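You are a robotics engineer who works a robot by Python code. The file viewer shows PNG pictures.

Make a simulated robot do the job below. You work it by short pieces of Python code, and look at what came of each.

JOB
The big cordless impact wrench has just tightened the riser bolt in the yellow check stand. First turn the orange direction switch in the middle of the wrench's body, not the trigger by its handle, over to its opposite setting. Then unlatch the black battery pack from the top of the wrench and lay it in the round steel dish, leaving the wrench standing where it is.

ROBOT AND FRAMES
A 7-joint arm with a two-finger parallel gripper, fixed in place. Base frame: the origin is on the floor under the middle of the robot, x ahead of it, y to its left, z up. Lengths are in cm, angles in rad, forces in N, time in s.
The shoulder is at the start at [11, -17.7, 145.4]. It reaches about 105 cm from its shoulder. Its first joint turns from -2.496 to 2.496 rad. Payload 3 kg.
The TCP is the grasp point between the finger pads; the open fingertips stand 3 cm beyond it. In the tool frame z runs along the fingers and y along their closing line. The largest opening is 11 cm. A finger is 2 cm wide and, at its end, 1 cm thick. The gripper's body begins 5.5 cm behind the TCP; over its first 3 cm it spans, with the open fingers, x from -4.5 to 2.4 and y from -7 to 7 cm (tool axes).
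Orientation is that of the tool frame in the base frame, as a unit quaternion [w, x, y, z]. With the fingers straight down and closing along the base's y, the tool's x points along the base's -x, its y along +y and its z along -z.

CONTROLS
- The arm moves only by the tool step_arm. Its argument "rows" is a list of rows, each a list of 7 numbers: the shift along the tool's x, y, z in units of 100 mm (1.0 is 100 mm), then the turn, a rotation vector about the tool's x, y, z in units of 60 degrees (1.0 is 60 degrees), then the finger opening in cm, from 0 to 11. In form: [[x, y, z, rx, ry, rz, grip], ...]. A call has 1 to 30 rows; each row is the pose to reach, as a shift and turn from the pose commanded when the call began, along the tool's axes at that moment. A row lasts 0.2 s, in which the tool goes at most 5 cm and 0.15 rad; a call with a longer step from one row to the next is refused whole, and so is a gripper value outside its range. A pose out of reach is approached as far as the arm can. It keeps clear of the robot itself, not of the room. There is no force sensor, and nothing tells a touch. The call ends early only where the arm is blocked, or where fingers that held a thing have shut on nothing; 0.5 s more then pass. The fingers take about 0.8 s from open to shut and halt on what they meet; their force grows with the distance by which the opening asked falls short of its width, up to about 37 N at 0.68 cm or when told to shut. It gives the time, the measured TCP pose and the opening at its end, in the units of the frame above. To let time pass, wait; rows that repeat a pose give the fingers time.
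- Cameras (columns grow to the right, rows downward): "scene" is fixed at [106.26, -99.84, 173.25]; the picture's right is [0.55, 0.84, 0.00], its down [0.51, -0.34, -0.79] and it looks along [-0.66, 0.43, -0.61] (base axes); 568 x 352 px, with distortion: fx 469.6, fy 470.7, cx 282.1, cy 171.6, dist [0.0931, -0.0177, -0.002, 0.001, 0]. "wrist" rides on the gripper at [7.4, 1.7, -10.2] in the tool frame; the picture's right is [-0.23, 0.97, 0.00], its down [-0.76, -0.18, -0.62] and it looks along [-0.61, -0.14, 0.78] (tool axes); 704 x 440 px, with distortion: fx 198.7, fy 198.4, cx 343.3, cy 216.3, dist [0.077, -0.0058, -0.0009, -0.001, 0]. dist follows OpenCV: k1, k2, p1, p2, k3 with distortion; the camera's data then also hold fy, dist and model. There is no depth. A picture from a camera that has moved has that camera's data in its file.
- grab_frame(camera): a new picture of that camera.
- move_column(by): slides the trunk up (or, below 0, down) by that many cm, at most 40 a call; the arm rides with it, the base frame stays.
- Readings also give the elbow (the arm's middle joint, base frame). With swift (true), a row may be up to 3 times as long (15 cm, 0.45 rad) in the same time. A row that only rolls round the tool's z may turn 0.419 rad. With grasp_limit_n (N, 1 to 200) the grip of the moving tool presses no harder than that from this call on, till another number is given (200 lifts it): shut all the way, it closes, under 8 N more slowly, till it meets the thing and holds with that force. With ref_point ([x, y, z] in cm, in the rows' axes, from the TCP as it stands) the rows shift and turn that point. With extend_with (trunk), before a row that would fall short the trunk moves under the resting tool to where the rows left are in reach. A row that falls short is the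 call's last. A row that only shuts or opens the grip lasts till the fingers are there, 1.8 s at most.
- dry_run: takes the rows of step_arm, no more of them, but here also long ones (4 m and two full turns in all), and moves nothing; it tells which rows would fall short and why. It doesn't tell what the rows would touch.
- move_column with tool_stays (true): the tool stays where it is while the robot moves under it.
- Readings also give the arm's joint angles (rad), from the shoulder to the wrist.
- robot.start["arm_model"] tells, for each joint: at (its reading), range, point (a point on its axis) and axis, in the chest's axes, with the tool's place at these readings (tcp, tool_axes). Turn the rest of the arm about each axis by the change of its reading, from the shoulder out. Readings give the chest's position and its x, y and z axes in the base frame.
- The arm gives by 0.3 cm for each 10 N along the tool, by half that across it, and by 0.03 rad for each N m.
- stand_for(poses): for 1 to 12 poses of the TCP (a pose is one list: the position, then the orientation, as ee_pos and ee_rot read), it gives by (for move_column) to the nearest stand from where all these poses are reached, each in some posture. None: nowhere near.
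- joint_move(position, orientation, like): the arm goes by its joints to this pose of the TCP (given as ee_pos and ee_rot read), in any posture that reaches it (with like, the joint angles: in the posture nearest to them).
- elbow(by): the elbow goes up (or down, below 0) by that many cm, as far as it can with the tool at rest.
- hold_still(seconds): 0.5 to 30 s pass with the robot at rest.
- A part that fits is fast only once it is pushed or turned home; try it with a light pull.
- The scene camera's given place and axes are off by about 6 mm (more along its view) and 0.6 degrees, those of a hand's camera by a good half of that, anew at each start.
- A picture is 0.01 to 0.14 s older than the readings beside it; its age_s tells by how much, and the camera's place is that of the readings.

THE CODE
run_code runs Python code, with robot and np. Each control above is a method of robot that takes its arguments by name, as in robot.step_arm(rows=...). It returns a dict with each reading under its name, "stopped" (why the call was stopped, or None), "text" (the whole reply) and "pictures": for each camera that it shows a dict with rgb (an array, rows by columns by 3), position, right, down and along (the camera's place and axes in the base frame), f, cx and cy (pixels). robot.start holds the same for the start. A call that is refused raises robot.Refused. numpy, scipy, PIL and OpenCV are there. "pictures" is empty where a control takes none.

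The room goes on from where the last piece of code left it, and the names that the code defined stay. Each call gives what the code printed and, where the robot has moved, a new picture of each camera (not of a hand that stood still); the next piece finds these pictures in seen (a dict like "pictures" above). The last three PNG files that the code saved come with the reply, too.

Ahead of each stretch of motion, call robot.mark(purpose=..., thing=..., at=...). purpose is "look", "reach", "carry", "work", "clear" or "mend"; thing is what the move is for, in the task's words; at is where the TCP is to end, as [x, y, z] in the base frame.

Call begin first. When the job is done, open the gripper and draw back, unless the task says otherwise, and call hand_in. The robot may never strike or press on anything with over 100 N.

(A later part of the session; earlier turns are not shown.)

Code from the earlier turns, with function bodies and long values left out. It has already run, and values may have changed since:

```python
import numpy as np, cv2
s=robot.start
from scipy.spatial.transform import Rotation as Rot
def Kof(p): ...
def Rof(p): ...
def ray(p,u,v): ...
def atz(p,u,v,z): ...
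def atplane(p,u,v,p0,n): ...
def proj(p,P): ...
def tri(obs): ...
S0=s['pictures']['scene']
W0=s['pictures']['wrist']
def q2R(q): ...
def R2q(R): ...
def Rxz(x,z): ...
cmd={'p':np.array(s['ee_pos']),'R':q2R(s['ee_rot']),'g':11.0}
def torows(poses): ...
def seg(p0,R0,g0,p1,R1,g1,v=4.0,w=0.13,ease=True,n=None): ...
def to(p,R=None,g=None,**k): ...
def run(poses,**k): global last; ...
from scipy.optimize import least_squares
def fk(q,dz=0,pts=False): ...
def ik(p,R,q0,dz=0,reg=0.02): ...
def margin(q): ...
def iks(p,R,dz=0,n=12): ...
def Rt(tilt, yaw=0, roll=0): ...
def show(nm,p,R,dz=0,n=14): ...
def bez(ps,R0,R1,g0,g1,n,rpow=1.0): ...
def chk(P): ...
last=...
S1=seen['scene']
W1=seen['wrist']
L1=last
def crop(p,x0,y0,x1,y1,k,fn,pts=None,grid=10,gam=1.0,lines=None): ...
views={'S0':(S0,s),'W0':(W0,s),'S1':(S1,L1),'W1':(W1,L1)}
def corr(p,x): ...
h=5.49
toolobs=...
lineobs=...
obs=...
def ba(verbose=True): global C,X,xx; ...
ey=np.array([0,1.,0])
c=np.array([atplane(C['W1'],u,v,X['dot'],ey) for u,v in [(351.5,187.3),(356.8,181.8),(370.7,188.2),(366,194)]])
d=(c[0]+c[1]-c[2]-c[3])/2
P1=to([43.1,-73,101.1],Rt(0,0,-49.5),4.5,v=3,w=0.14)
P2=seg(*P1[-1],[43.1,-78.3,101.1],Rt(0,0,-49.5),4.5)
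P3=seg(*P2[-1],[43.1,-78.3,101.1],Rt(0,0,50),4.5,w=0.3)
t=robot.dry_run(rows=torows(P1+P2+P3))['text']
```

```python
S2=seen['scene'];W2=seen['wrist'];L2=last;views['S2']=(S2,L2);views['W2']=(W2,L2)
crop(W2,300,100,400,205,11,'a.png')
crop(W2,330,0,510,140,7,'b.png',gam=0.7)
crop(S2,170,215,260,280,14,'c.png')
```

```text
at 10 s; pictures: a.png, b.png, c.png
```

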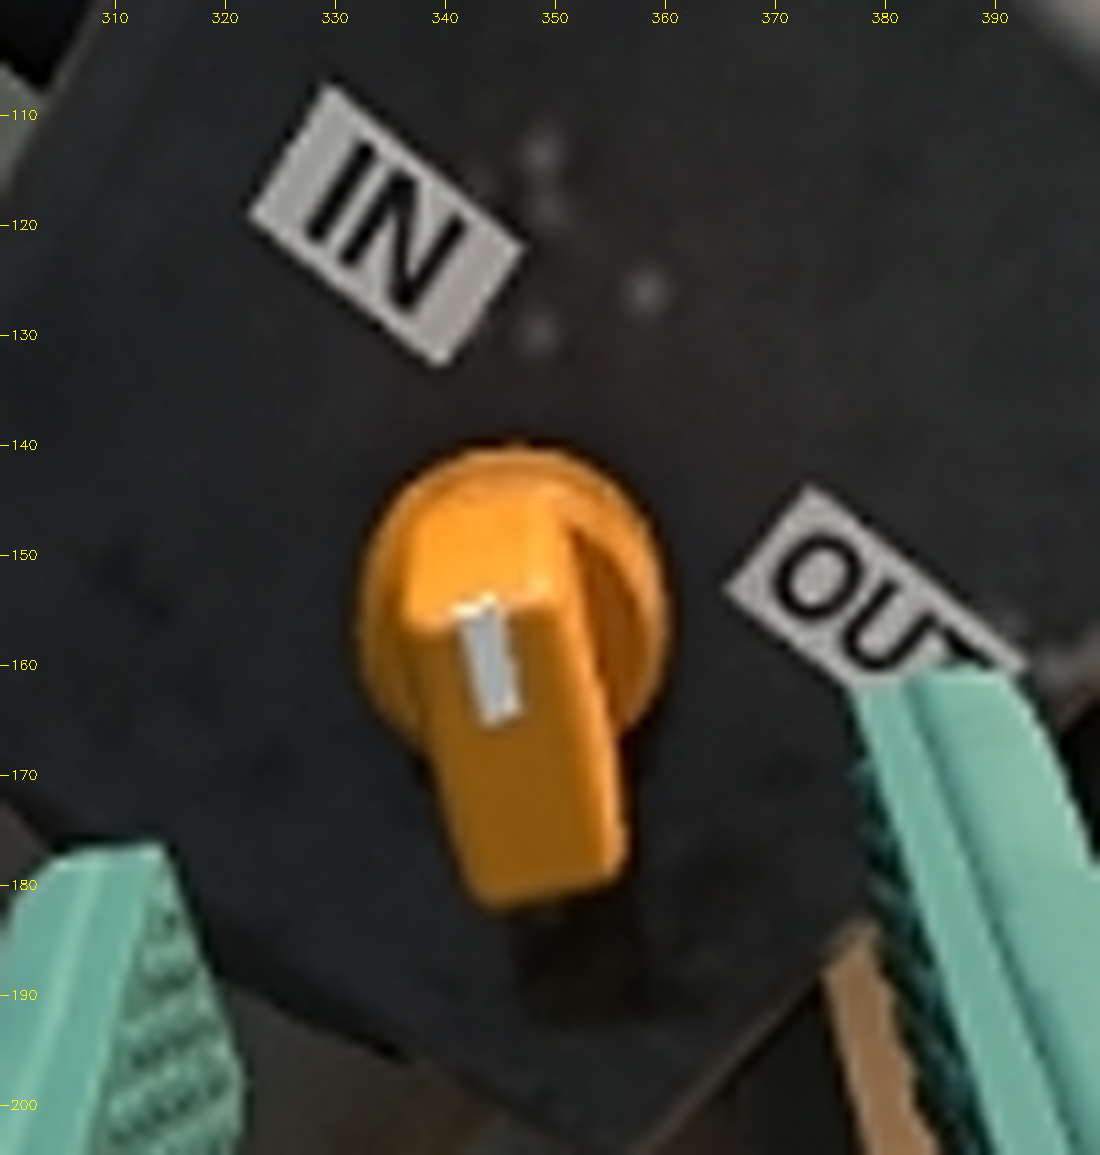

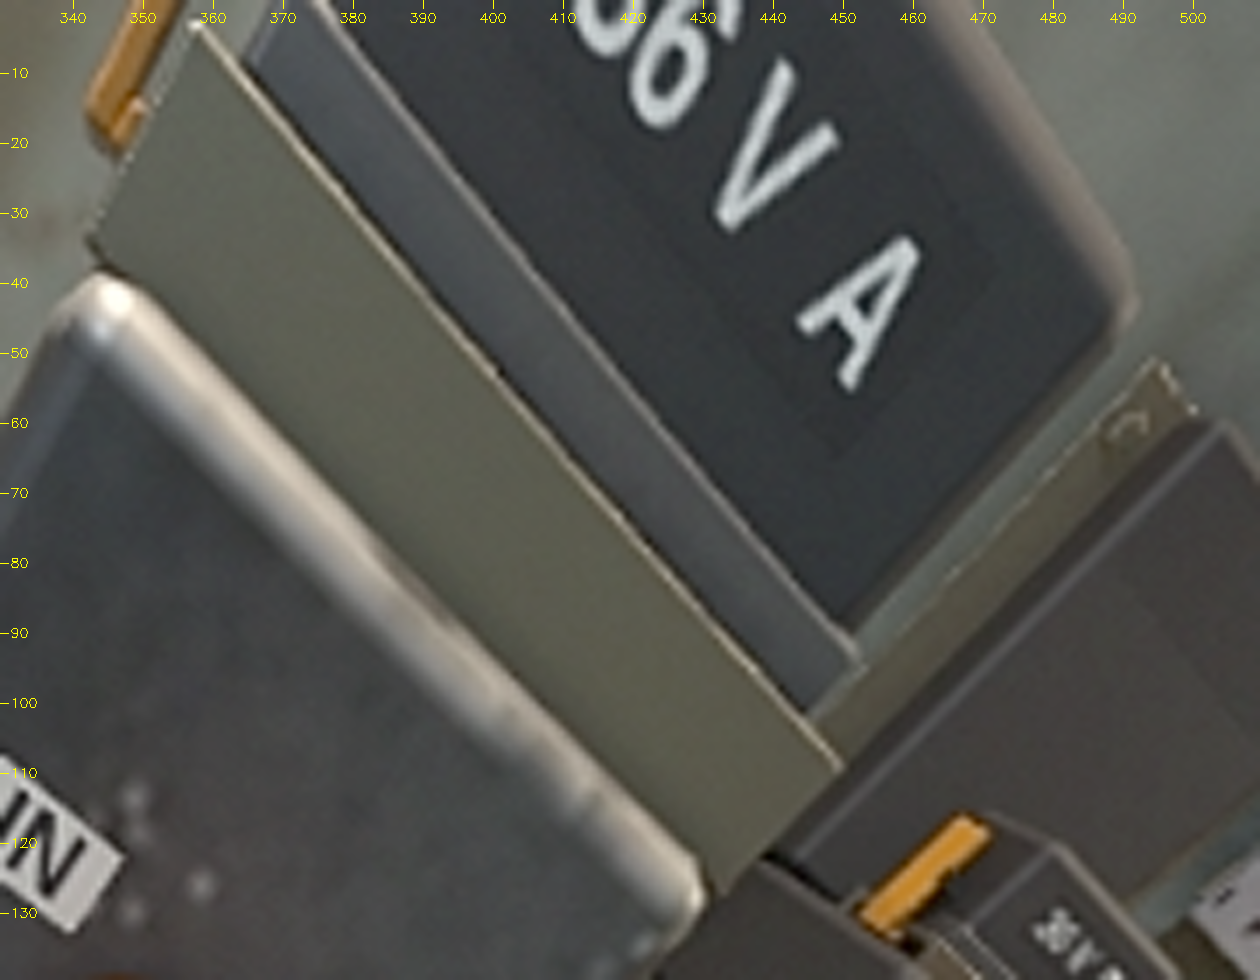

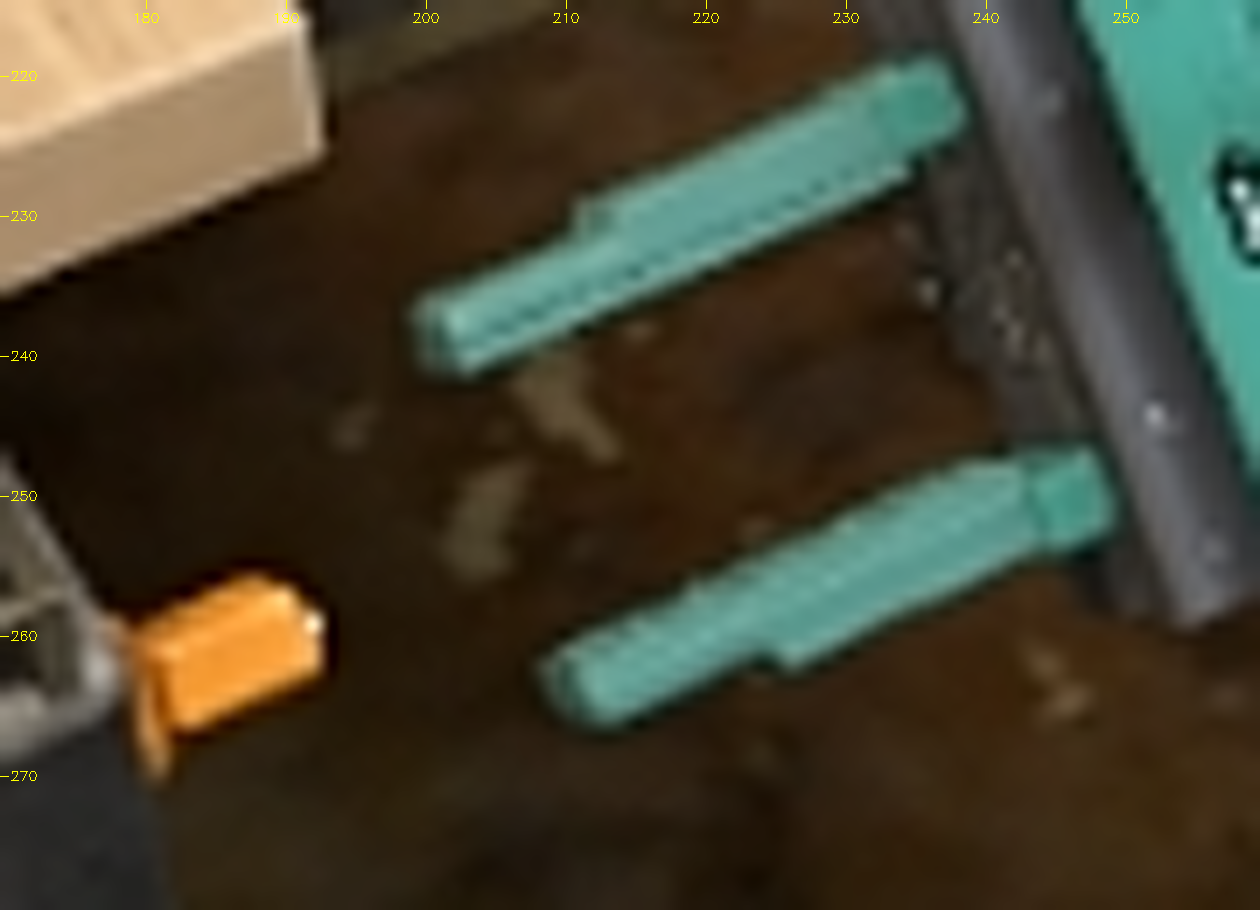

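```python
h2=4.47/2
toolobs+=[('W2',(1,-h2,3),(314.2,176)),('W2',(-1,-h2,3),(322,197.7)),('W2',(1,h2,3),(376.5,162.2)),('S2',(1,h2,3),(202.8,241.6)),('S2',(1,-h2,3),(210.3,260.8))]
obs['dot']['W2']=(342.7,154.8);obs['socket']['W2']=(357.5,2.7)
obs.update({'in1':{'W1':(333.3,167.3),'W2':(329.2,107.1)},'in2':{'W1':(346.3,164.3),'W2':(347.4,122)},'in3':{'W1':(348,171.8),'W2':(339.7,133.1)},'in4':{'W1':(335.7,174.6),'W2':(322.1,119)},
'out1':{'W1':(367.3,159.6),'W2':(373,143.5)},'out4':{'W1':(368.6,167.2),'W2':(365.3,153.2)},'out2':{'W1':(385.8,155.5),'W2':(393,160)},
'spot':{'W1':(352.4,160.9),'W2':(358.3,126)},'spot2':{'W1':(350,166.5),'W2':(348.4,129.8)},
'f1':{'W1':(351.5,187.3),'W2':(336.3,157.2)},'f2':{'W1':(356.8,181.8),'W2':(350.7,153.3)},'f3':{'W1':(370.9,188.2),'W2':(356.8,179.3)},'f4':{'W1':(366,194.2),'W2':(342.8,182.8)},
'socket2':{'W1':(389.2,105.5),'W2':(450,109)},'band2':{'W1':(383.2,97.3),'W2':(453,94)},'V':{'W1':(344.8,94.8),'W2':(433,32)},'Atop':{'W1':(357.8,80.3),'W2':(460,34.3)},'batc':{'W1':(378.7,61),'W2':(491.5,42.5)}})
ba()
c=np.array([X[k] for k in('f1','f2','f3','f4')]);print(c.mean(0))
c=np.array([atplane(C['W2'],*obs[k]['W2'],c.mean(0),ey) for k in('f1','f2','f3','f4')]);print(c,c.mean(0))
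d=(c[0]+c[1]-c[2]-c[3])/2;print(d,np.linalg.norm(d),np.degrees(np.arctan2(d[0],d[2])), np.linalg.norm(c[0]-c[1]))
print('disc back',[atplane(C['W2'],u,v,X['in3'],ey) for u,v in[(332.5,155),(346.5,140.3),(360,154)]])
print('fin root',tri([(C['W2'],350.3,144.3),(C['W1'],355.7,174)]), atplane(C['S2'],182.5,267,X['f1'],np.array([0.76,0,0.65])))
```

```text
scene [ 0.6  -0.28 -1.8 ] [-0.01  0.33 -0.37] wrist [-0.57  0.14  0.28] [-0.36  0.51  0.11]
tool res [-1.82  0.81 -1.31  1.74 -0.5  -0.31 -0.54  0.38  0.74 -0.21  0.53 -0.37
  0.34 -0.36 -0.38 -0.11 -0.11 -0.01  0.32 -0.02  1.25 -1.63  1.4  -0.65
  0.79 -1.42 -0.54  0.13 -0.2   1.2  -0.08  0.86 -0.34 -1.03]
tab [ 49.08 -86.81 113.22] {'W1': [0.1, -0.1], 'S1': [0.1, 0.1]}
socket [ 48.38 -83.84 109.4 ] {'W1': [0.1, 0.7], 'S1': [-0.4, -0.1], 'W2': [0.1, -0.2]}
band [ 47.82 -84.67 110.43] {'W1': [-0.2, 0.2], 'S1': [-0.2, -0.3]}
dot [ 43.96 -79.23 101.69] {'W1': [-0.3, 0.2], 'S1': [0.1, 0.5], 'W2': [0.4, 0.0]}
paper1 [  1.01 -82.15  90.01] {'W1': [0.0, -0.0], 'S1': [0.0, 0.0]}
paper2 [ 14.56 -75.7   90.07] {'W1': [-0.0, 0.1], 'S1': [-0.1, -0.2]}
knot [ -0.96 -96.65  89.68] {'W1': [0.1, -0.1], 'S1': [0.1, 0.3]}
pad [  6.03 -87.71  91.34] {'W1': [-0.1, 0.1], 'S1': [-0.1, -0.2]}
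lid [   5.79 -102.09   90.44] {'W1': [-0.1, 0.1], 'S1': [-0.0, -0.1]}
in1 [ 46.59 -83.1  103.18] {'W1': [0.5, 0.2], 'W2': [-0.1, -0.2]}
in2 [ 44.54 -83.16 103.19] {'W1': [0.2, 0.1], 'W2': [-0.0, -0.1]}
in3 [ 44.57 -83.01 102.  ] {'W1': [0.0, 0.0], 'W2': [-0.0, -0.0]}
in4 [ 46.58 -82.93 102.03] {'W1': [-0.0, -0.0], 'W2': [0.0, 0.0]}
out1 [ 41.27 -83.21 103.15] {'W1': [0.2, 0.1], 'W2': [-0.0, -0.1]}
out4 [ 41.28 -83.07 101.97] {'W1': [0.0, 0.0], 'W2': [-0.0, -0.0]}
out2 [ 38.48 -83.05 103.16] {'W1': [0.3, 0.3], 'W2': [-0.0, -0.3]}
spot [ 43.52 -83.09 103.54] {'W1': [0.2, 0.1], 'W2': [-0.0, -0.1]}
spot2 [ 44.06 -83.13 102.72] {'W1': [0.2, 0.1], 'W2': [-0.0, -0.1]}
f1 [ 44.27 -79.45 101.13] {'W1': [0.5, 0.5], 'W2': [-0.0, -0.4]}
f2 [ 43.47 -79.32 102.12] {'W1': [-0.7, -0.5], 'W2': [0.0, 0.5]}
f3 [ 41.6  -79.15 100.62] {'W1': [-0.2, -0.2], 'W2': [-0.0, 0.2]}
f4 [ 42.4  -79.28  99.55] {'W1': [0.3, 0.4], 'W2': [0.0, -0.3]}
socket2 [ 37.4  -83.84 109.44] {'W1': [0.1, 0.0], 'W2': [-0.0, -0.0]}
band2 [ 37.94 -84.48 110.37] {'W1': [0.4, 0.2], 'W2': [-0.1, -0.3]}
V [ 42.73 -84.65 111.79] {'W1': [0.7, 0.2], 'W2': [-0.1, -0.3]}
Atop [ 40.88 -84.67 112.91] {'W1': [0.1, 0.0], 'W2': [-0.0, -0.0]}
batc [ 38.24 -85.   114.14] {'W1': [-1.0, -0.4], 'W2': [0.2, 0.5]}
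[ 42.94 -79.3  100.85]
[[ 44.28 -79.3  101.15]
 [ 43.5  -79.3  102.15]
 [ 41.55 -79.3  100.57]
 [ 42.38 -79.3   99.51]] [ 42.93 -79.3  100.85]
[1.93 0.   1.61] 2.5081704397912596 50.142553892298935 1.2627981774026897
disc back [array([ 43.91, -83.01,  99.82]), array([ 43.64, -83.01, 101.86]), array([ 41.69, -83.01, 101.6 ])]
fin root (array([ 43.42, -81.56, 102.12]), [0.030701147897463876, 0.030701147897480494]) [ 44.27 -81.44 101.13]
at 10 s; pictures: none, as the robot has not moved
```

```python
def sync():
    cmd['p']=np.array(last['ee_pos']);cmd['R']=q2R(last['ee_rot'])
sync()
SW=np.array([42.95,-78.1,100.88])
robot.mark(purpose='reach',thing='orange direction switch',at=SW.tolist())
P=to(SW,Rt(0,0,-50),3.5,v=1.8)
P+=[P[-1],(SW,Rt(0,0,-50),0.0)]
run(P,grasp_limit_n=15)
```

```text
time_s: 13.1
ee_pos: [42.77, -78.01, 100.64]
ee_rot: [0.666, 0.663, -0.244, 0.24]
gripper_width: 1.41
joint angles: [1.36, 0.115, -0.387, 0.281, -2.278, -0.175, -2.461]
elbow: [33.6, -34.82, 100.52]
joints allow a turn about the tool's z of: [5.585, -0.698]
trunk travel left (down, up): [-76.1, 12.9]
chest position: [0.01, -0.25, 137.11]
chest axes: [[1.0, -0.0001, -0.0008], [0.0001, 1.0, 0.0024], [0.0008, -0.0024, 1.0]]
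err [-0.18  0.09 -0.24] [-0.12 -0.02 -0.39]
at 13 s; pictures: scene, wrist
```

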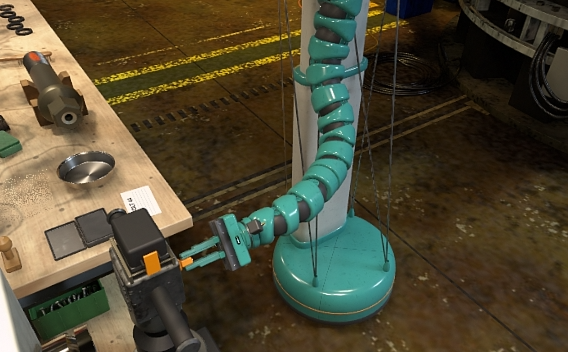

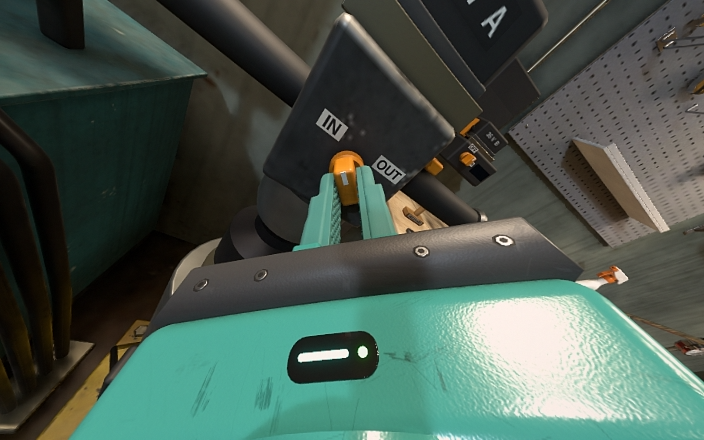

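```python
S3=seen['scene'];W3=seen['wrist'];L3=last
g=robot.grab_frame(camera='wrist');print(g['text'])
print(W3['position'],np.array(L3['ee_pos'])+q2R(L3['ee_rot']).apply([7.4,1.7,-10.2]))
print(W2['position'],np.array(L2['ee_pos'])+q2R(L2['ee_rot']).apply([7.4,1.7,-10.2]))
print(W1['position'],np.array(L1['ee_pos'])+q2R(L1['ee_rot']).apply([7.4,1.7,-10.2]))
print(W0['position'],np.array(s['ee_pos'])+q2R(s['ee_rot']).apply([7.4,1.7,-10.2]))
c3=corr(W3,xx[6:12])
crop(c3,300,100,420,230,9,'a.png',pts=[X[k] for k in X])
crop(S3,160,225,240,285,14,'b.png')
```

```text
taken
[ 47.32 -68.04 106.69] [ 47.41 -67.83 106.68]
[ 47.62 -62.73 107.43] [ 47.72 -62.81 107.54]
[ 41.74 -53.89 116.4 ] [ 41.96 -53.8  116.52]
[ 61.44 -22.22 130.76] [ 61.5  -22.22 130.94]
at 13 s; pictures: a.png, b.png
```

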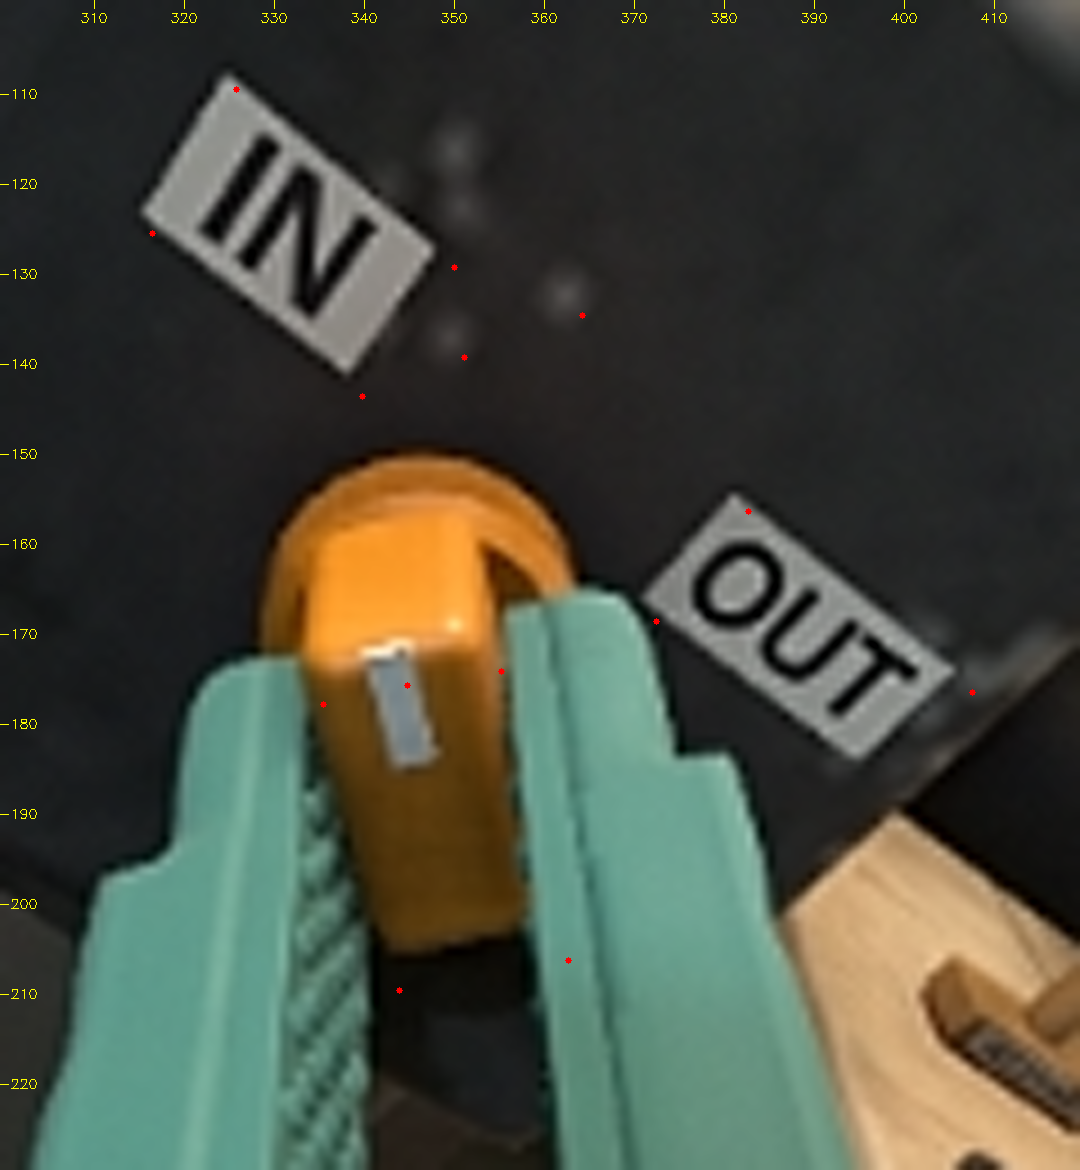

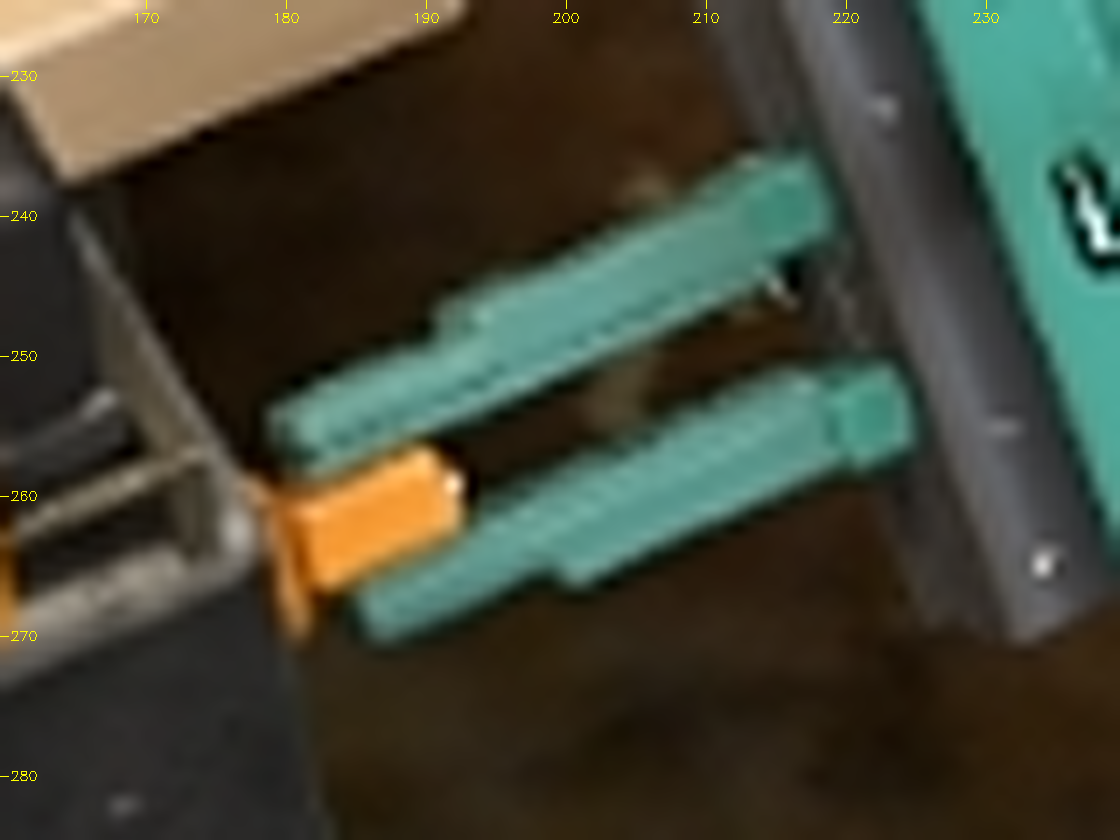

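```python
T={0:(s,S0,W0),1:(L1,S1,W1),2:(L2,S2,W2),3:(L3,S3,W3)}
Rm0=Rot.concatenate([q2R(T[i][0]['ee_rot']).inv()*Rot.from_matrix(Rof(T[i][2])) for i in T]).mean();pm0=np.array([7.4,1.7,-10.2])
print([np.degrees((Rm0.inv()*q2R(T[i][0]['ee_rot']).inv()*Rot.from_matrix(Rof(T[i][2]))).as_rotvec()) for i in T])
def ba(verbose=True,only=None):
    global C,X,xx,TP
    names=[n for n in obs if len(obs[n])>1];ts=sorted(T);o=12+6*len(ts)
    raw=lambda v:T[int(v[1:])][1 if v[0]=='S' else 2]
    X0=[tri([(raw(v),*uv) for v,uv in obs[n].items()])[0] for n in names]
    def cams(x):
        C={};TP={};r=[];sc=corr(S0,x[:6]);Rm=Rm0*Rot.from_rotvec(x[9:12]);pm=pm0+Rm0.apply(x[6:9])
        for j,i in enumerate(ts):
            L,S,W=T[i];d=x[12+6*j:18+6*j]
            p=np.array(L['ee_pos'])+d[:3];R=Rot.from_rotvec(d[3:])*q2R(L['ee_rot']);TP[i]=(p,R)
            r+=list(d[:3]/0.08)+list(d[3:]/0.003)+list((p+R.apply(pm0)-W['position'])/0.1)+list(((R*Rm0)*Rot.from_matrix(Rof(W)).inv()).as_rotvec()/0.003)
            w=dict(W);w['position']=p+R.apply(pm);w['right'],w['down'],w['along']=(R*Rm).as_matrix().T
            C['W%d'%i]=w;c=dict(sc);c['rgb']=S['rgb'];C['S%d'%i]=c
        return C,TP,r
    def f(x):
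        C,TP,r0=cams(x);r=list(x[:3]/[.6,.6,1.2])+list(x[3:6]/0.0105)+list(x[6:9]/[.35,.35,.5])+list(x[9:12]/0.006)
        tw=lambda v,P:TP[int(v[1:])][0]+TP[int(v[1:])][1].apply(P)
        for v,P,uv in toolobs: r+=list((proj(C[v],tw(v,P))[0]-uv)/0.6)
        for v,P,uv in lineobs:
            o_,d=ray(C[v],*uv);a=tw(v,(*P,3));b=tw(v,(*P,0));n=np.cross(a-o_,b-o_);n/=np.linalg.norm(n);r.append(d@n*199/0.6)
        for i,n in enumerate(names):
            for v,uv in obs[n].items(): r+=list((proj(C[v],x[o+3*i:o+3+3*i])[0]-uv)/0.5)
        return np.array(r+r0)
    res=least_squares(f,np.r_[np.zeros(o),np.ravel(X0)],loss='soft_l1',f_scale=2.0,max_nfev=15,x_scale='jac');xx=res.x;C,TP,_=cams(xx)
    X={n:xx[o+3*i:o+3+3*i] for i,n in enumerate(names)}
    if verbose:
        print('scene',xx[:3],np.degrees(xx[3:6]),'wrist',xx[6:9],np.degrees(xx[9:12]))
        print('tool res',res.fun[12:12+2*len(toolobs)+len(lineobs)]*0.6)
        for j,i in enumerate(ts):print(i,TP[i][0],xx[12+6*j:15+6*j],np.degrees(xx[15+6*j:18+6*j]))
        for n in names:
            if only is None or n in only: print(n,X[n],{v:np.round(proj(C[v],X[n])[0]-uv,1).tolist() for v,uv in obs[n].items()})
for k,uv in {'in1':(324.7,107.5),'in2':(348.2,127.4),'in3':(338,141.4),'in4':(315,123.2),'out1':(381.2,154.1),'out2':(406,174.2),'out4':(370.7,166.2),'spot':(362.3,132.2),'spot2':(349.6,137),'dot':(342.6,171.7),'f1':(333,174.6),'f2':(352.8,169.5),'f4':(342.5,206.2)}.items(): obs[k]['W3']=uv
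ba()
c=np.array([X[k] for k in('f1','f2','f3','f4')]);print(c.mean(0),TP[3][1].inv().apply(c-TP[3][0]))
p,R=TP[3]
for uv in [(332.8,172.2),(355.3,167.2)]: print(R.inv().apply(atplane(C['W3'],*uv,p+R.apply([0,0,3]),R.apply([0,0,1]))-p))
print({k:v for k,v in g.items() if k!='pictures'})
```

```text
[array([-0.04, -0.05, -0.05]), array([-0.03, -0.1 ,  0.06]), array([0.02, 0.2 , 0.07]), array([ 0.05, -0.05, -0.09])]
scene [ 0.57 -0.15 -1.8 ] [ 0.05  0.32 -0.35] wrist [-0.31  0.3   0.29] [-0.03  0.12 -0.2 ]
tool res [-0.29 -0.34 -0.08  0.61 -0.08 -0.56 -0.13  0.1   0.38 -0.07  0.18 -0.23
 -0.06 -0.32 -0.35 -0.06 -0.08  0.02  0.38 -0.04  0.3  -0.46  0.52  0.45
 -0.38  0.09 -0.15 -0.04  0.15  1.04 -0.27  1.    0.15 -0.65]
0 [ 68.86 -23.9  120.65] [-0.02 -0.   -0.07] [-0.04 -0.04 -0.01]
1 [ 43.52 -64.08 109.  ] [-0.11 -0.09 -0.1 ] [ 0.05 -0.05  0.02]
2 [ 43.23 -72.98 101.39] [-0.02  0.04 -0.03] [-0.09  0.01 -0.05]
3 [ 42.73 -78.04 100.68] [-0.04 -0.03  0.04] [-0.01  0.01  0.09]
tab [ 49.19 -86.88 113.28] {'W1': [0.1, -0.2], 'S1': [0.2, 0.3]}
socket [ 48.45 -83.87 109.49] {'W1': [0.0, 0.2], 'S1': [-0.2, -0.3], 'W2': [-0.1, -0.1]}
band [ 47.91 -84.73 110.47] {'W1': [-0.1, 0.1], 'S1': [-0.1, -0.2]}
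dot [ 43.98 -79.28 101.75] {'W1': [-0.3, -0.3], 'S1': [0.1, 0.3], 'W2': [0.1, -0.1], 'W3': [0.0, 0.3]}
paper1 [  1.42 -82.26  90.34] {'W1': [0.0, -0.0], 'S1': [0.0, 0.1]}
paper2 [ 14.78 -75.81  90.31] {'W1': [-0.0, 0.1], 'S1': [-0.1, -0.2]}
knot [ -0.5  -96.71  90.08] {'W1': [0.1, -0.1], 'S1': [0.1, 0.3]}
pad [  6.36 -87.8   91.65] {'W1': [-0.0, 0.1], 'S1': [-0.1, -0.2]}
lid [   6.18 -102.12   90.83] {'W1': [-0.1, 0.1], 'S1': [-0.1, -0.2]}
in1 [ 46.62 -82.95 103.29] {'W1': [0.5, 0.2], 'W2': [0.2, 0.1], 'W3': [-0.2, -0.2]}
in2 [ 44.59 -83.09 103.26] {'W1': [0.2, 0.2], 'W2': [-0.1, 0.2], 'W3': [0.0, -0.3]}
in3 [ 44.62 -82.96 102.07] {'W1': [-0.0, 0.0], 'W2': [-0.1, 0.2], 'W3': [0.1, -0.1]}
in4 [ 46.63 -82.83 102.12] {'W1': [-0.1, -0.0], 'W2': [0.0, 0.2], 'W3': [-0.0, -0.1]}
out1 [ 41.34 -83.13 103.25] {'W1': [0.1, 0.1], 'W2': [0.1, -0.0], 'W3': [-0.1, -0.0]}
out4 [ 41.34 -83.06 102.05] {'W1': [-0.1, -0.0], 'W2': [-0.0, 0.1], 'W3': [0.0, -0.0]}
out2 [ 38.55 -83.01 103.26] {'W1': [0.2, 0.2], 'W2': [0.2, -0.2], 'W3': [-0.1, -0.0]}
spot [ 43.58 -83.05 103.62] {'W1': [0.1, 0.1], 'W2': [-0.1, 0.0], 'W3': [0.1, -0.1]}
spot2 [ 44.12 -83.05 102.81] {'W1': [0.1, 0.1], 'W2': [0.0, 0.0], 'W3': [-0.0, -0.1]}
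f1 [ 44.31 -79.42 101.2 ] {'W1': [0.4, 0.3], 'W2': [-0.4, -0.3], 'W3': [0.3, 0.0]}
f2 [ 43.48 -79.49 102.17] {'W1': [-0.7, -1.3], 'W2': [-0.3, -0.0], 'W3': [0.1, 0.5]}
f3 [ 41.64 -79.08 100.73] {'W1': [-0.3, -0.3], 'W2': [-0.0, 0.3]}
f4 [ 42.43 -79.25  99.66] {'W1': [0.3, 0.2], 'W2': [0.1, -0.4], 'W3': [-0.1, 0.1]}
socket2 [ 37.47 -83.87 109.51] {'W1': [-0.1, -0.1], 'W2': [0.0, 0.1]}
band2 [ 38.02 -84.52 110.44] {'W1': [0.3, 0.2], 'W2': [-0.1, -0.2]}
V [ 42.81 -84.6  111.86] {'W1': [0.6, 0.2], 'W2': [-0.1, -0.2]}
Atop [ 40.96 -84.65 112.97] {'W1': [0.0, 0.0], 'W2': [-0.0, -0.0]}
batc [ 38.32 -85.05 114.2 ] {'W1': [-1.2, -0.3], 'W2': [0.2, 0.5]}
[ 42.96 -79.31 100.94] [[ 1.55 -0.62  1.37]
 [ 1.54  0.65  1.46]
 [-0.79  0.73  1.05]
 [-0.88 -0.59  1.22]]
[ 0.96 -0.88  3.  ]
[0.97 0.77 3.  ]
{'stopped': None, 'text': 'taken', 'taken': ''}
at 13 s; pictures: none, as the robot has not moved
```

```python
g=robot.grab_frame(camera='wrist');crop(g['pictures']['wrist'],310,140,390,220,12,'a.png')
```

```text
at 13 s; pictures: a.png
```

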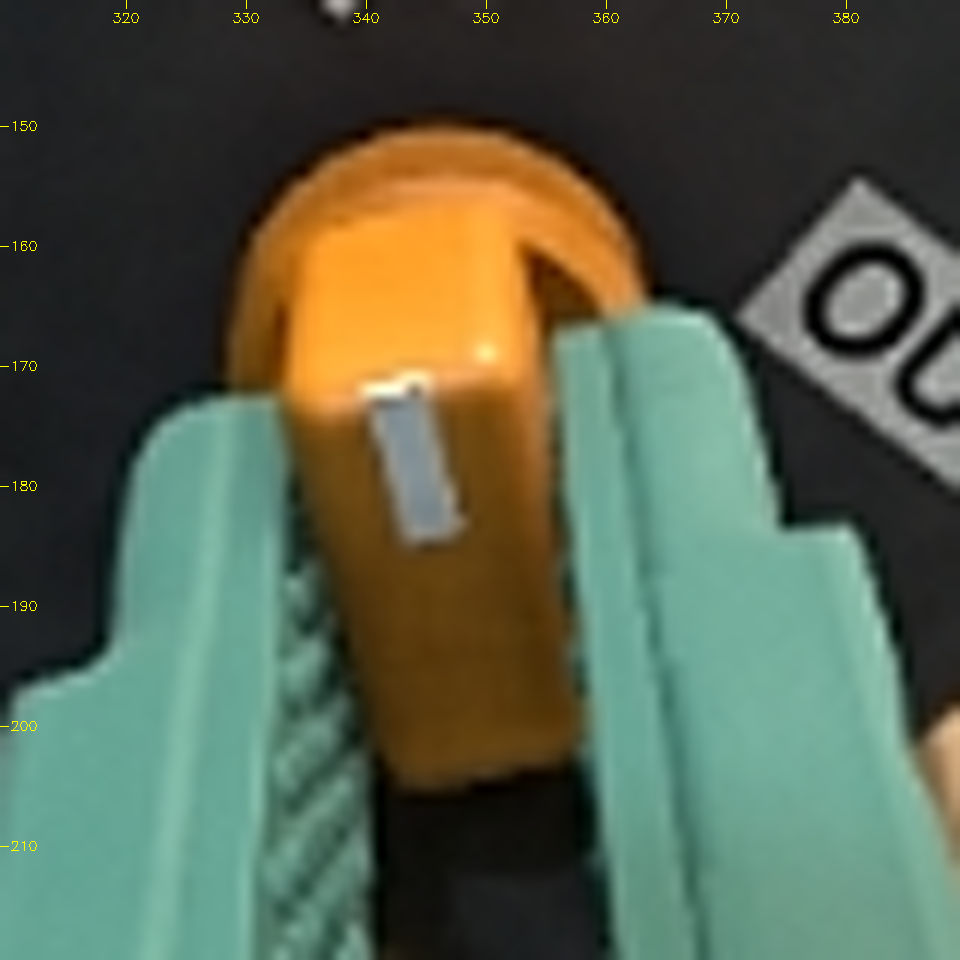

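```python
cmd['p'],cmd['R']=TP[3][0].copy(),TP[3][1]
ref=np.array([0.32,0.02,0])
robot.mark(purpose='work',thing='orange direction switch',at=[43.2,-78.05,100.7])
n=14;ts=[(lambda t:0.6*t+0.4*(3*t*t-2*t**3))(i/n) for i in range(1,n+1)]
rows=[[0,0,0,0,0,99.5/60*t,0] for t in ts]
last=robot.step_arm(rows=rows,ref_point=ref.tolist());print(last['text'],last['stopped'])
Rn=cmd['R']*Rot.from_euler('z',99.5,degrees=True);cmd['p']=cmd['p']+cmd['R'].apply(ref)-Rn.apply(ref);cmd['R']=Rn;print(cmd['p'])
```

```text
time_s: 16.2
ee_pos: [43.34, -77.9, 100.77]
ee_rot: [0.248, 0.243, -0.663, 0.663]
gripper_width: 1.41
joint angles: [1.105, 0.138, -0.223, 0.309, -1.841, -0.208, -0.883]
elbow: [32.58, -35.53, 98.89]
joints allow a turn about the tool's z of: [3.84, -2.443]
trunk travel left (down, up): [-76.1, 12.9]
chest position: [0.14, -0.26, 137.03]
chest axes: [[1.0, 0.0, -0.0011], [0.0, 1.0, 0.0017], [0.0011, -0.0017, 1.0]] None
[ 43.22 -78.04 100.7 ]
at 16 s; pictures: scene, wrist
```

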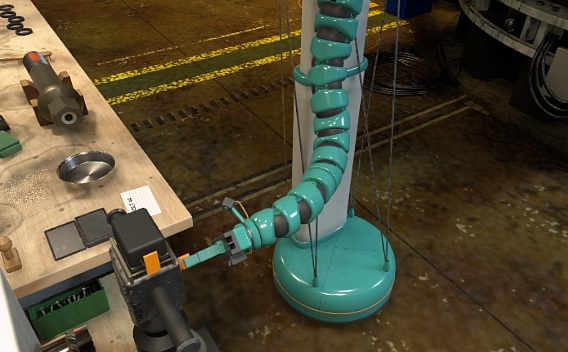

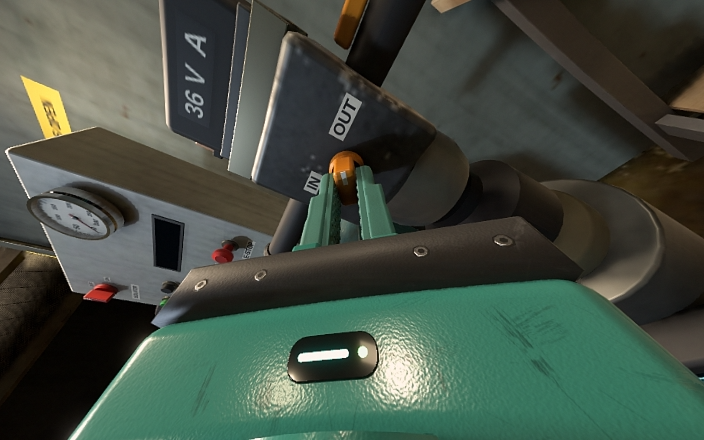

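```python
S4=seen['scene'];W4=seen['wrist'];L4=last;T[4]=(L4,S4,W4)
crop(W4,150,0,310,190,6,'a.png',gam=0.8)
crop(W4,290,80,400,215,8,'b.png')
# average of scene pictures for less grain
Sa=dict(C['S1']);Sa['rgb']=np.mean([p['rgb'].astype(float) for p in (S0,S1,S2,S3)],0).astype(np.uint8)
crop(W1,290,75,330,135,18,'c.png',gam=0.7,grid=5)
print(np.abs(S4['rgb'][205:350,105:175].astype(float)-Sa['rgb'][205:350,105:175]).mean(),np.abs(S1['rgb'][205:350,105:175].astype(float)-S0['rgb'][205:350,105:175]).mean())
gr=lambda im:cv2.cvtColor(im[200:350,100:176],cv2.COLOR_RGB2GRAY).astype(np.float32)
print(cv2.phaseCorrelate(gr(S0['rgb']),gr(S4['rgb'])))
```

```text
1.549096880131363 1.9794088669950738
((0.01745208001324272, 0.033226684044620924), 0.9659481440385183)
at 16 s; pictures: a.png, b.png, c.png
```

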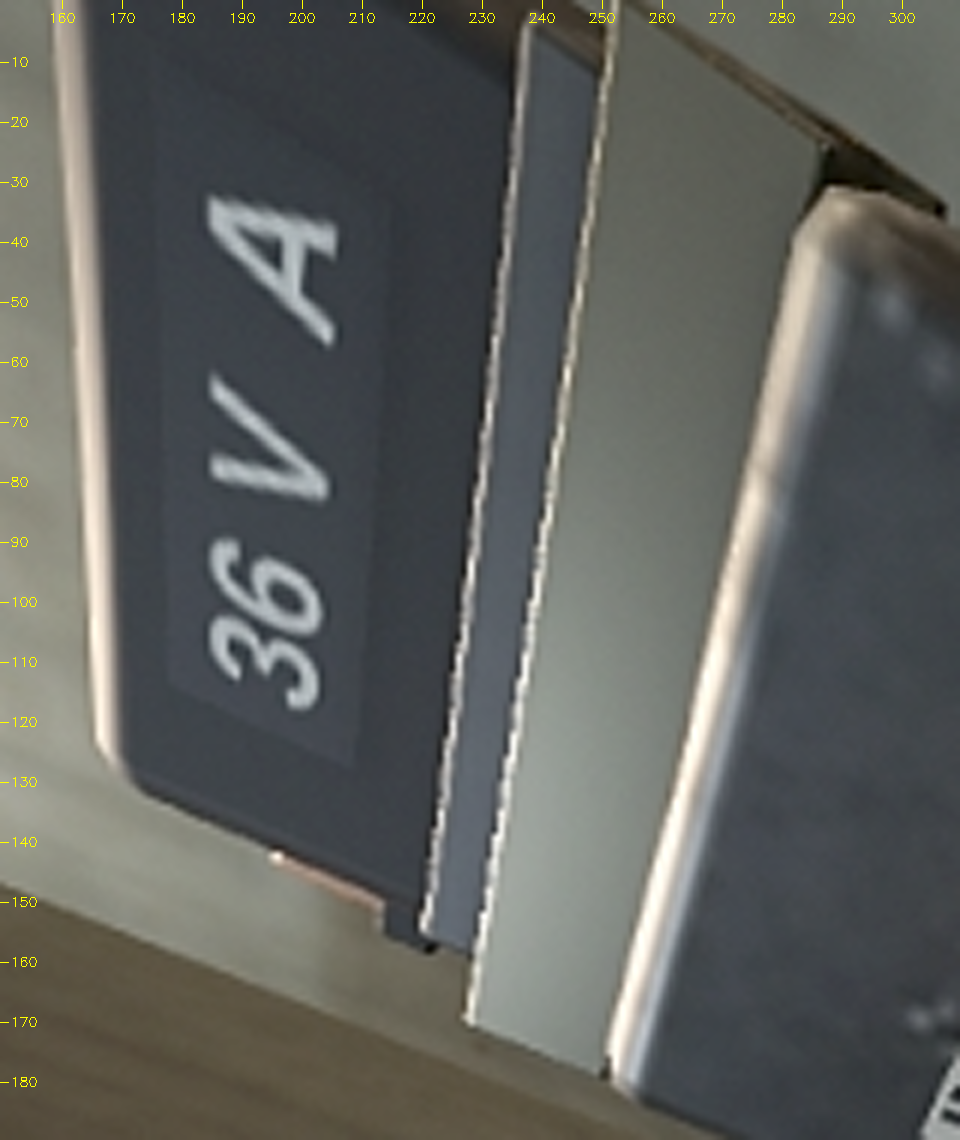

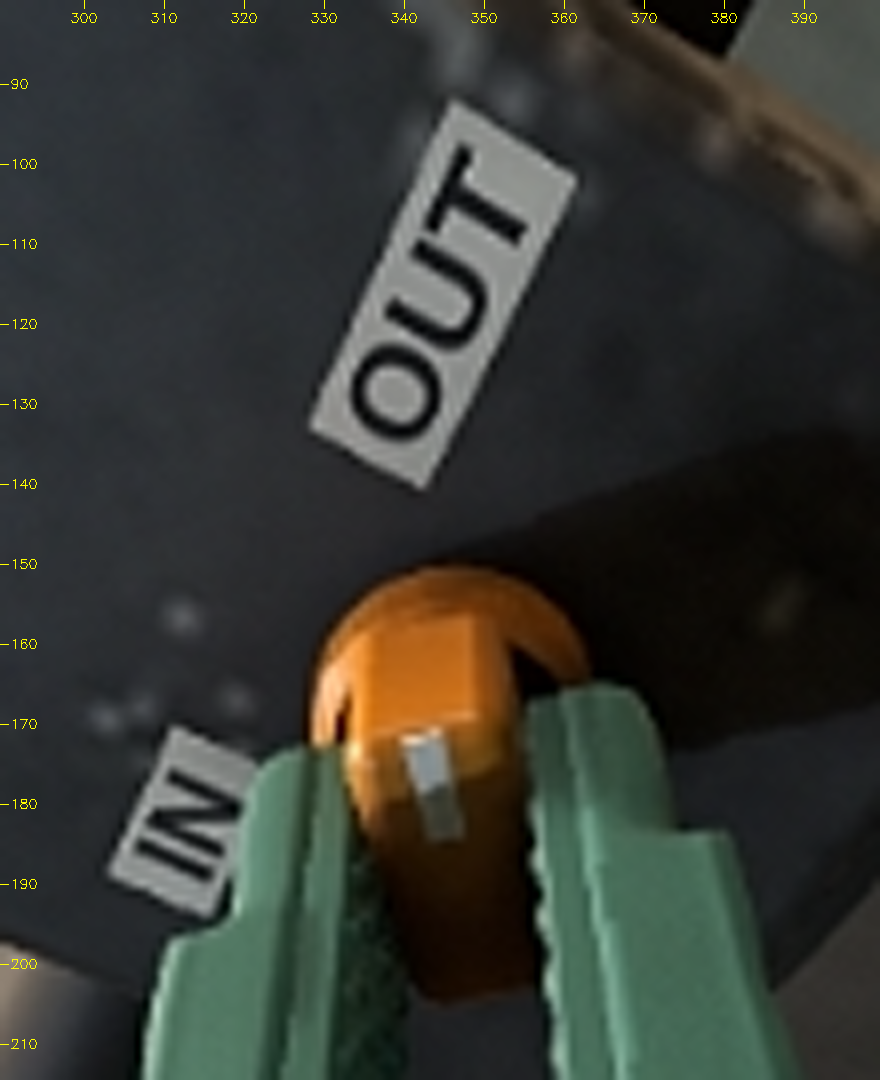

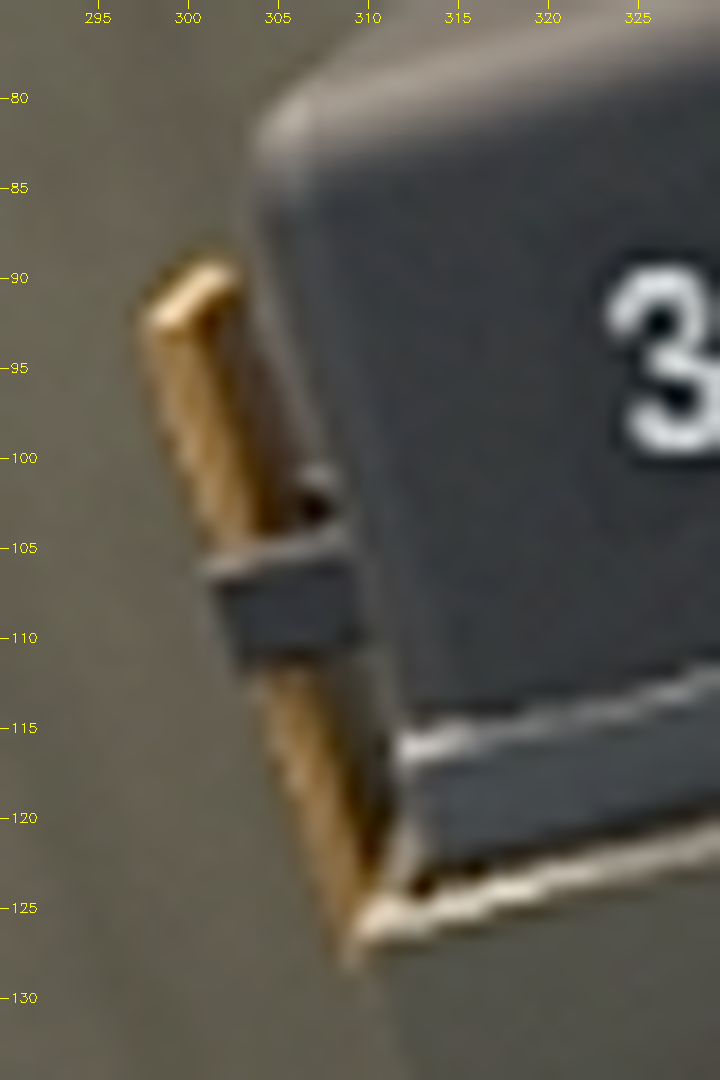

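```python
for k,uv in {'in1':(302.8,189),'in2':(311.2,170),'in4':(315.8,194.5),'out1':(328,132.8),'out2':(346.2,91.7),'out4':(342.5,141),'spot':(312.2,156.6),'spot2':(319,166.8),'socket':(227.8,170.3),'band':(220,155),'band2':(236.8,3.2),'V':(204.3,82),'Atop':(184.3,35),'tab':(195,143)}.items(): obs[k]['W4']=uv
obs['tab']['W1']=(297.3,92.3)
obs['lug']={'W1':(300.8,106),'W4':(213.7,155.5)}
obs['out3']={'W3':(394.8,184.2),'W4':(362,101.6)}
obs['hook']={'W2':(341.3,16.5),'S1':(160.7,269.3)}
ba()
ex=np.array([1.,0,0]);ez=np.array([0,0,1.])
for uv in [(143.2,257.3),(156.5,251.7),(160.7,269.3),(148,275.3)]: print('tab corner',atplane(C['S1'],*uv,X['tab'],ex))
for uv in [(297.3,92.5),(300.8,104),(303.7,112),(308.3,127),(300.3,92.7),(304.2,104)]: print('tab edge',atplane(C['W1'],*uv,X['tab'],ey))
for uv in [(341.3,16.5),(346.3,22),(348.5,13),(350.5,0),(355.3,0)]: print('hook',atplane(C['W2'],*uv,X['tab'],ey))
for uv in [(300.8,106),(303,112)]: print('lug',atplane(C['W1'],*uv,X['tab']+[0,.35,0],ey))
for v,uv in [('W1',(380.2,70)),('W1',(382.3,95)),('W2',(488.5,49.5)),('W2',(452.5,88)),('W1',(304,88)),('W1',(311,114)),('W4',(175,133.5)),('W4',(193,141))]: print('side',v,atplane(C[v],*uv,[0,-85.1,0],ey))
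for uv in [(131.5,275.5),(174,257)]: print('bar',atplane(C['S1'],*uv,[48.3,0,0],ex))
print('top',[atz(C['S1'],*uv,114.5) for uv in [(111,219.5),(144,207.3),(163,238),(128.5,252)]])
print('top edge',atplane(C['W4'],162,60,[0,-85.0,0],ey),atplane(C['W2'],480,18,[0,-85.0,0],ey),atplane(C['W1'],340,66.5,[0,-90.9,0],ey))
print('band back',atplane(C['S1'],130.3,268.3,X['band'],ex),atplane(C['S1'],129.5,277.5,X['socket'],ex))
```

```text
scene [ 0.67 -0.36 -1.99] [-0.06  0.24 -0.36] wrist [-0.32  0.3   0.39] [-0.01 -0.01 -0.11]
tool res [-0.23 -0.27  0.08  0.79  1.07 -1.08  0.98 -0.17  0.38 -0.22  0.18 -0.41
 -0.25 -0.4  -0.39  0.03 -0.13  0.12  0.28  0.08  0.57 -0.53  0.87  0.53
  0.31 -0.2  -0.06 -0.29  0.2   0.75 -0.26  1.19  1.5   0.42]
0 [ 68.86 -23.89 120.67] [-0.02  0.01 -0.05] [-0.03 -0.04 -0.01]
1 [ 43.47 -64.12 109.02] [-0.16 -0.13 -0.08] [ 0.02  0.02 -0.07]
2 [ 43.21 -73.03 101.44] [-0.04 -0.01  0.02] [-0.16  0.03 -0.06]
3 [ 42.71 -78.06 100.74] [-0.06 -0.05  0.1 ] [-0.05  0.03  0.08]
4 [ 43.08 -77.88 100.7 ] [-0.26  0.02 -0.07] [-0.04 -0.07  0.08]
tab [ 49.13 -86.98 113.35] {'W1': [0.6, -0.6], 'S1': [-0.1, 0.0], 'W4': [0.0, 0.5]}
socket [ 48.41 -83.96 109.49] {'W1': [0.0, 0.3], 'S1': [-0.4, -0.3], 'W2': [-0.1, -0.0], 'W4': [-0.2, -0.0]}
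band [ 47.84 -84.8  110.49] {'W1': [-0.0, -0.0], 'S1': [-0.3, -0.4], 'W4': [0.1, 0.2]}
dot [ 43.96 -79.37 101.76] {'W1': [-0.4, -0.3], 'S1': [0.0, 0.3], 'W2': [0.1, -0.2], 'W3': [0.0, 0.3]}
paper1 [  1.29 -82.45  90.21] {'W1': [0.1, -0.1], 'S1': [-0.1, 0.3]}
paper2 [ 14.74 -75.95  90.23] {'W1': [0.0, 0.0], 'S1': [-0.1, -0.0]}
knot [ -0.63 -96.91  89.97] {'W1': [0.1, -0.1], 'S1': [0.0, 0.3]}
pad [  6.27 -87.97  91.55] {'W1': [0.0, 0.1], 'S1': [-0.1, -0.1]}
lid [   6.08 -102.32   90.74] {'W1': [-0.0, 0.1], 'S1': [-0.1, -0.2]}
in1 [ 46.59 -83.07 103.29] {'W1': [0.5, 0.2], 'W2': [0.2, 0.0], 'W3': [-0.2, -0.2], 'W4': [-0.0, -0.0]}
in2 [ 44.58 -83.1  103.29] {'W1': [0.1, 0.3], 'W2': [-0.0, 0.1], 'W3': [0.1, -0.3], 'W4': [0.1, -0.0]}
in3 [ 44.6  -83.1  102.07] {'W1': [-0.0, -0.0], 'W2': [-0.1, 0.2], 'W3': [0.1, -0.1]}
in4 [ 46.6  -83.1  102.08] {'W1': [-0.0, -0.2], 'W2': [-0.1, 0.3], 'W3': [-0.1, -0.0], 'W4': [-0.2, -0.1]}
out1 [ 41.33 -83.19 103.27] {'W1': [-0.0, 0.2], 'W2': [0.2, -0.1], 'W3': [-0.0, -0.1], 'W4': [0.1, -0.0]}
out4 [ 41.34 -83.13 102.06] {'W1': [-0.1, -0.0], 'W2': [0.0, 0.1], 'W3': [0.1, -0.1], 'W4': [0.1, -0.0]}
out2 [ 38.52 -83.15 103.25] {'W1': [0.2, 0.1], 'W2': [0.2, -0.1], 'W3': [-0.1, -0.1], 'W4': [0.0, -0.0]}
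spot [ 43.54 -83.2  103.62] {'W1': [0.1, -0.1], 'W2': [-0.0, -0.0], 'W3': [0.2, -0.1], 'W4': [0.2, 0.1]}
spot2 [ 44.08 -83.2  102.81] {'W1': [0.2, -0.0], 'W2': [0.1, -0.0], 'W3': [0.1, -0.2], 'W4': [0.2, 0.2]}
f1 [ 44.28 -79.55 101.19] {'W1': [0.4, 0.3], 'W2': [-0.4, -0.3], 'W3': [0.3, -0.0]}
f2 [ 43.45 -79.65 102.16] {'W1': [-0.6, -1.4], 'W2': [-0.2, -0.0], 'W3': [0.1, 0.4]}
f3 [ 41.62 -79.21 100.72] {'W1': [-0.2, -0.4], 'W2': [-0.0, 0.3]}
f4 [ 42.4  -79.39  99.65] {'W1': [0.3, 0.1], 'W2': [0.1, -0.4], 'W3': [-0.1, 0.1]}
socket2 [ 37.44 -83.99 109.49] {'W1': [-0.1, -0.1], 'W2': [0.0, 0.0]}
band2 [ 38.03 -84.59 110.41] {'W1': [0.0, 0.4], 'W2': [-0.3, -0.4], 'W4': [-0.1, -0.3]}
V [ 42.8  -84.61 111.84] {'W1': [0.4, 0.5], 'W2': [-0.2, -0.4], 'W4': [-0.0, -0.3]}
Atop [ 40.92 -84.71 112.97] {'W1': [0.1, -0.0], 'W2': [0.4, -0.1], 'W4': [0.2, 0.1]}
batc [ 38.27 -85.16 114.19] {'W1': [-1.1, -0.4], 'W2': [0.2, 0.5]}
lug [ 49.35 -86.7  111.7 ] {'W1': [-0.2, 0.2], 'W4': [-0.0, -0.2]}
out3 [ 38.52 -83.22 102.05] {'W3': [0.1, -0.1], 'W4': [0.1, 0.0]}
hook [ 49.11 -86.89 108.51] {'W2': [0.3, -0.0], 'S1': [0.2, 0.5]}
tab corner [ 49.13 -89.31 113.33]
tab corner [ 49.13 -86.97 113.3 ]
tab corner [ 49.13 -86.91 108.69]
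tab corner [ 49.13 -89.26 108.63]
tab edge [ 49.24 -86.98 113.28]
tab edge [ 49.28 -86.98 111.91]
tab edge [ 49.24 -86.98 110.88]
tab edge [ 49.28 -86.98 108.82]
tab edge [ 48.85 -86.98 113.17]
tab edge [ 48.8  -86.98 111.8 ]
hook [ 49.13 -86.98 108.5 ]
hook [ 48.61 -86.98 108.51]
hook [ 48.76 -86.98 109.01]
hook [ 49.04 -86.98 109.63]
hook [ 48.73 -86.98 109.86]
lug [ 49.29 -86.63 111.72]
lug [ 49.26 -86.63 110.95]
side W1 [ 38.06 -85.1  113.26]
side W1 [ 38.05 -85.1  110.65]
side W2 [ 38.12 -85.1  113.84]
side W2 [ 38.19 -85.1  110.74]
side W1 [ 47.82 -85.1  113.7 ]
side W1 [ 47.94 -85.1  110.72]
side W4 [ 47.82 -85.1  113.82]
side W4 [ 47.8 -85.1 112.6]
bar [ 48.3  -91.76 109.42]
bar [ 48.3  -83.96 109.32]
top [array([ 38.34, -91.14, 114.5 ]), array([ 38.41, -85.03, 114.5 ]), array([ 47.86, -85.1 , 114.5 ]), array([ 47.76, -91.14, 114.5 ])]
top edge [ 43.01 -85.   114.34] [ 40.42 -85.   114.34] [ 42.89 -90.9  114.48]
band back [ 47.84 -91.57 110.72] [ 48.41 -92.17 109.27]
at 16 s; pictures: none, as the robot has not moved
```

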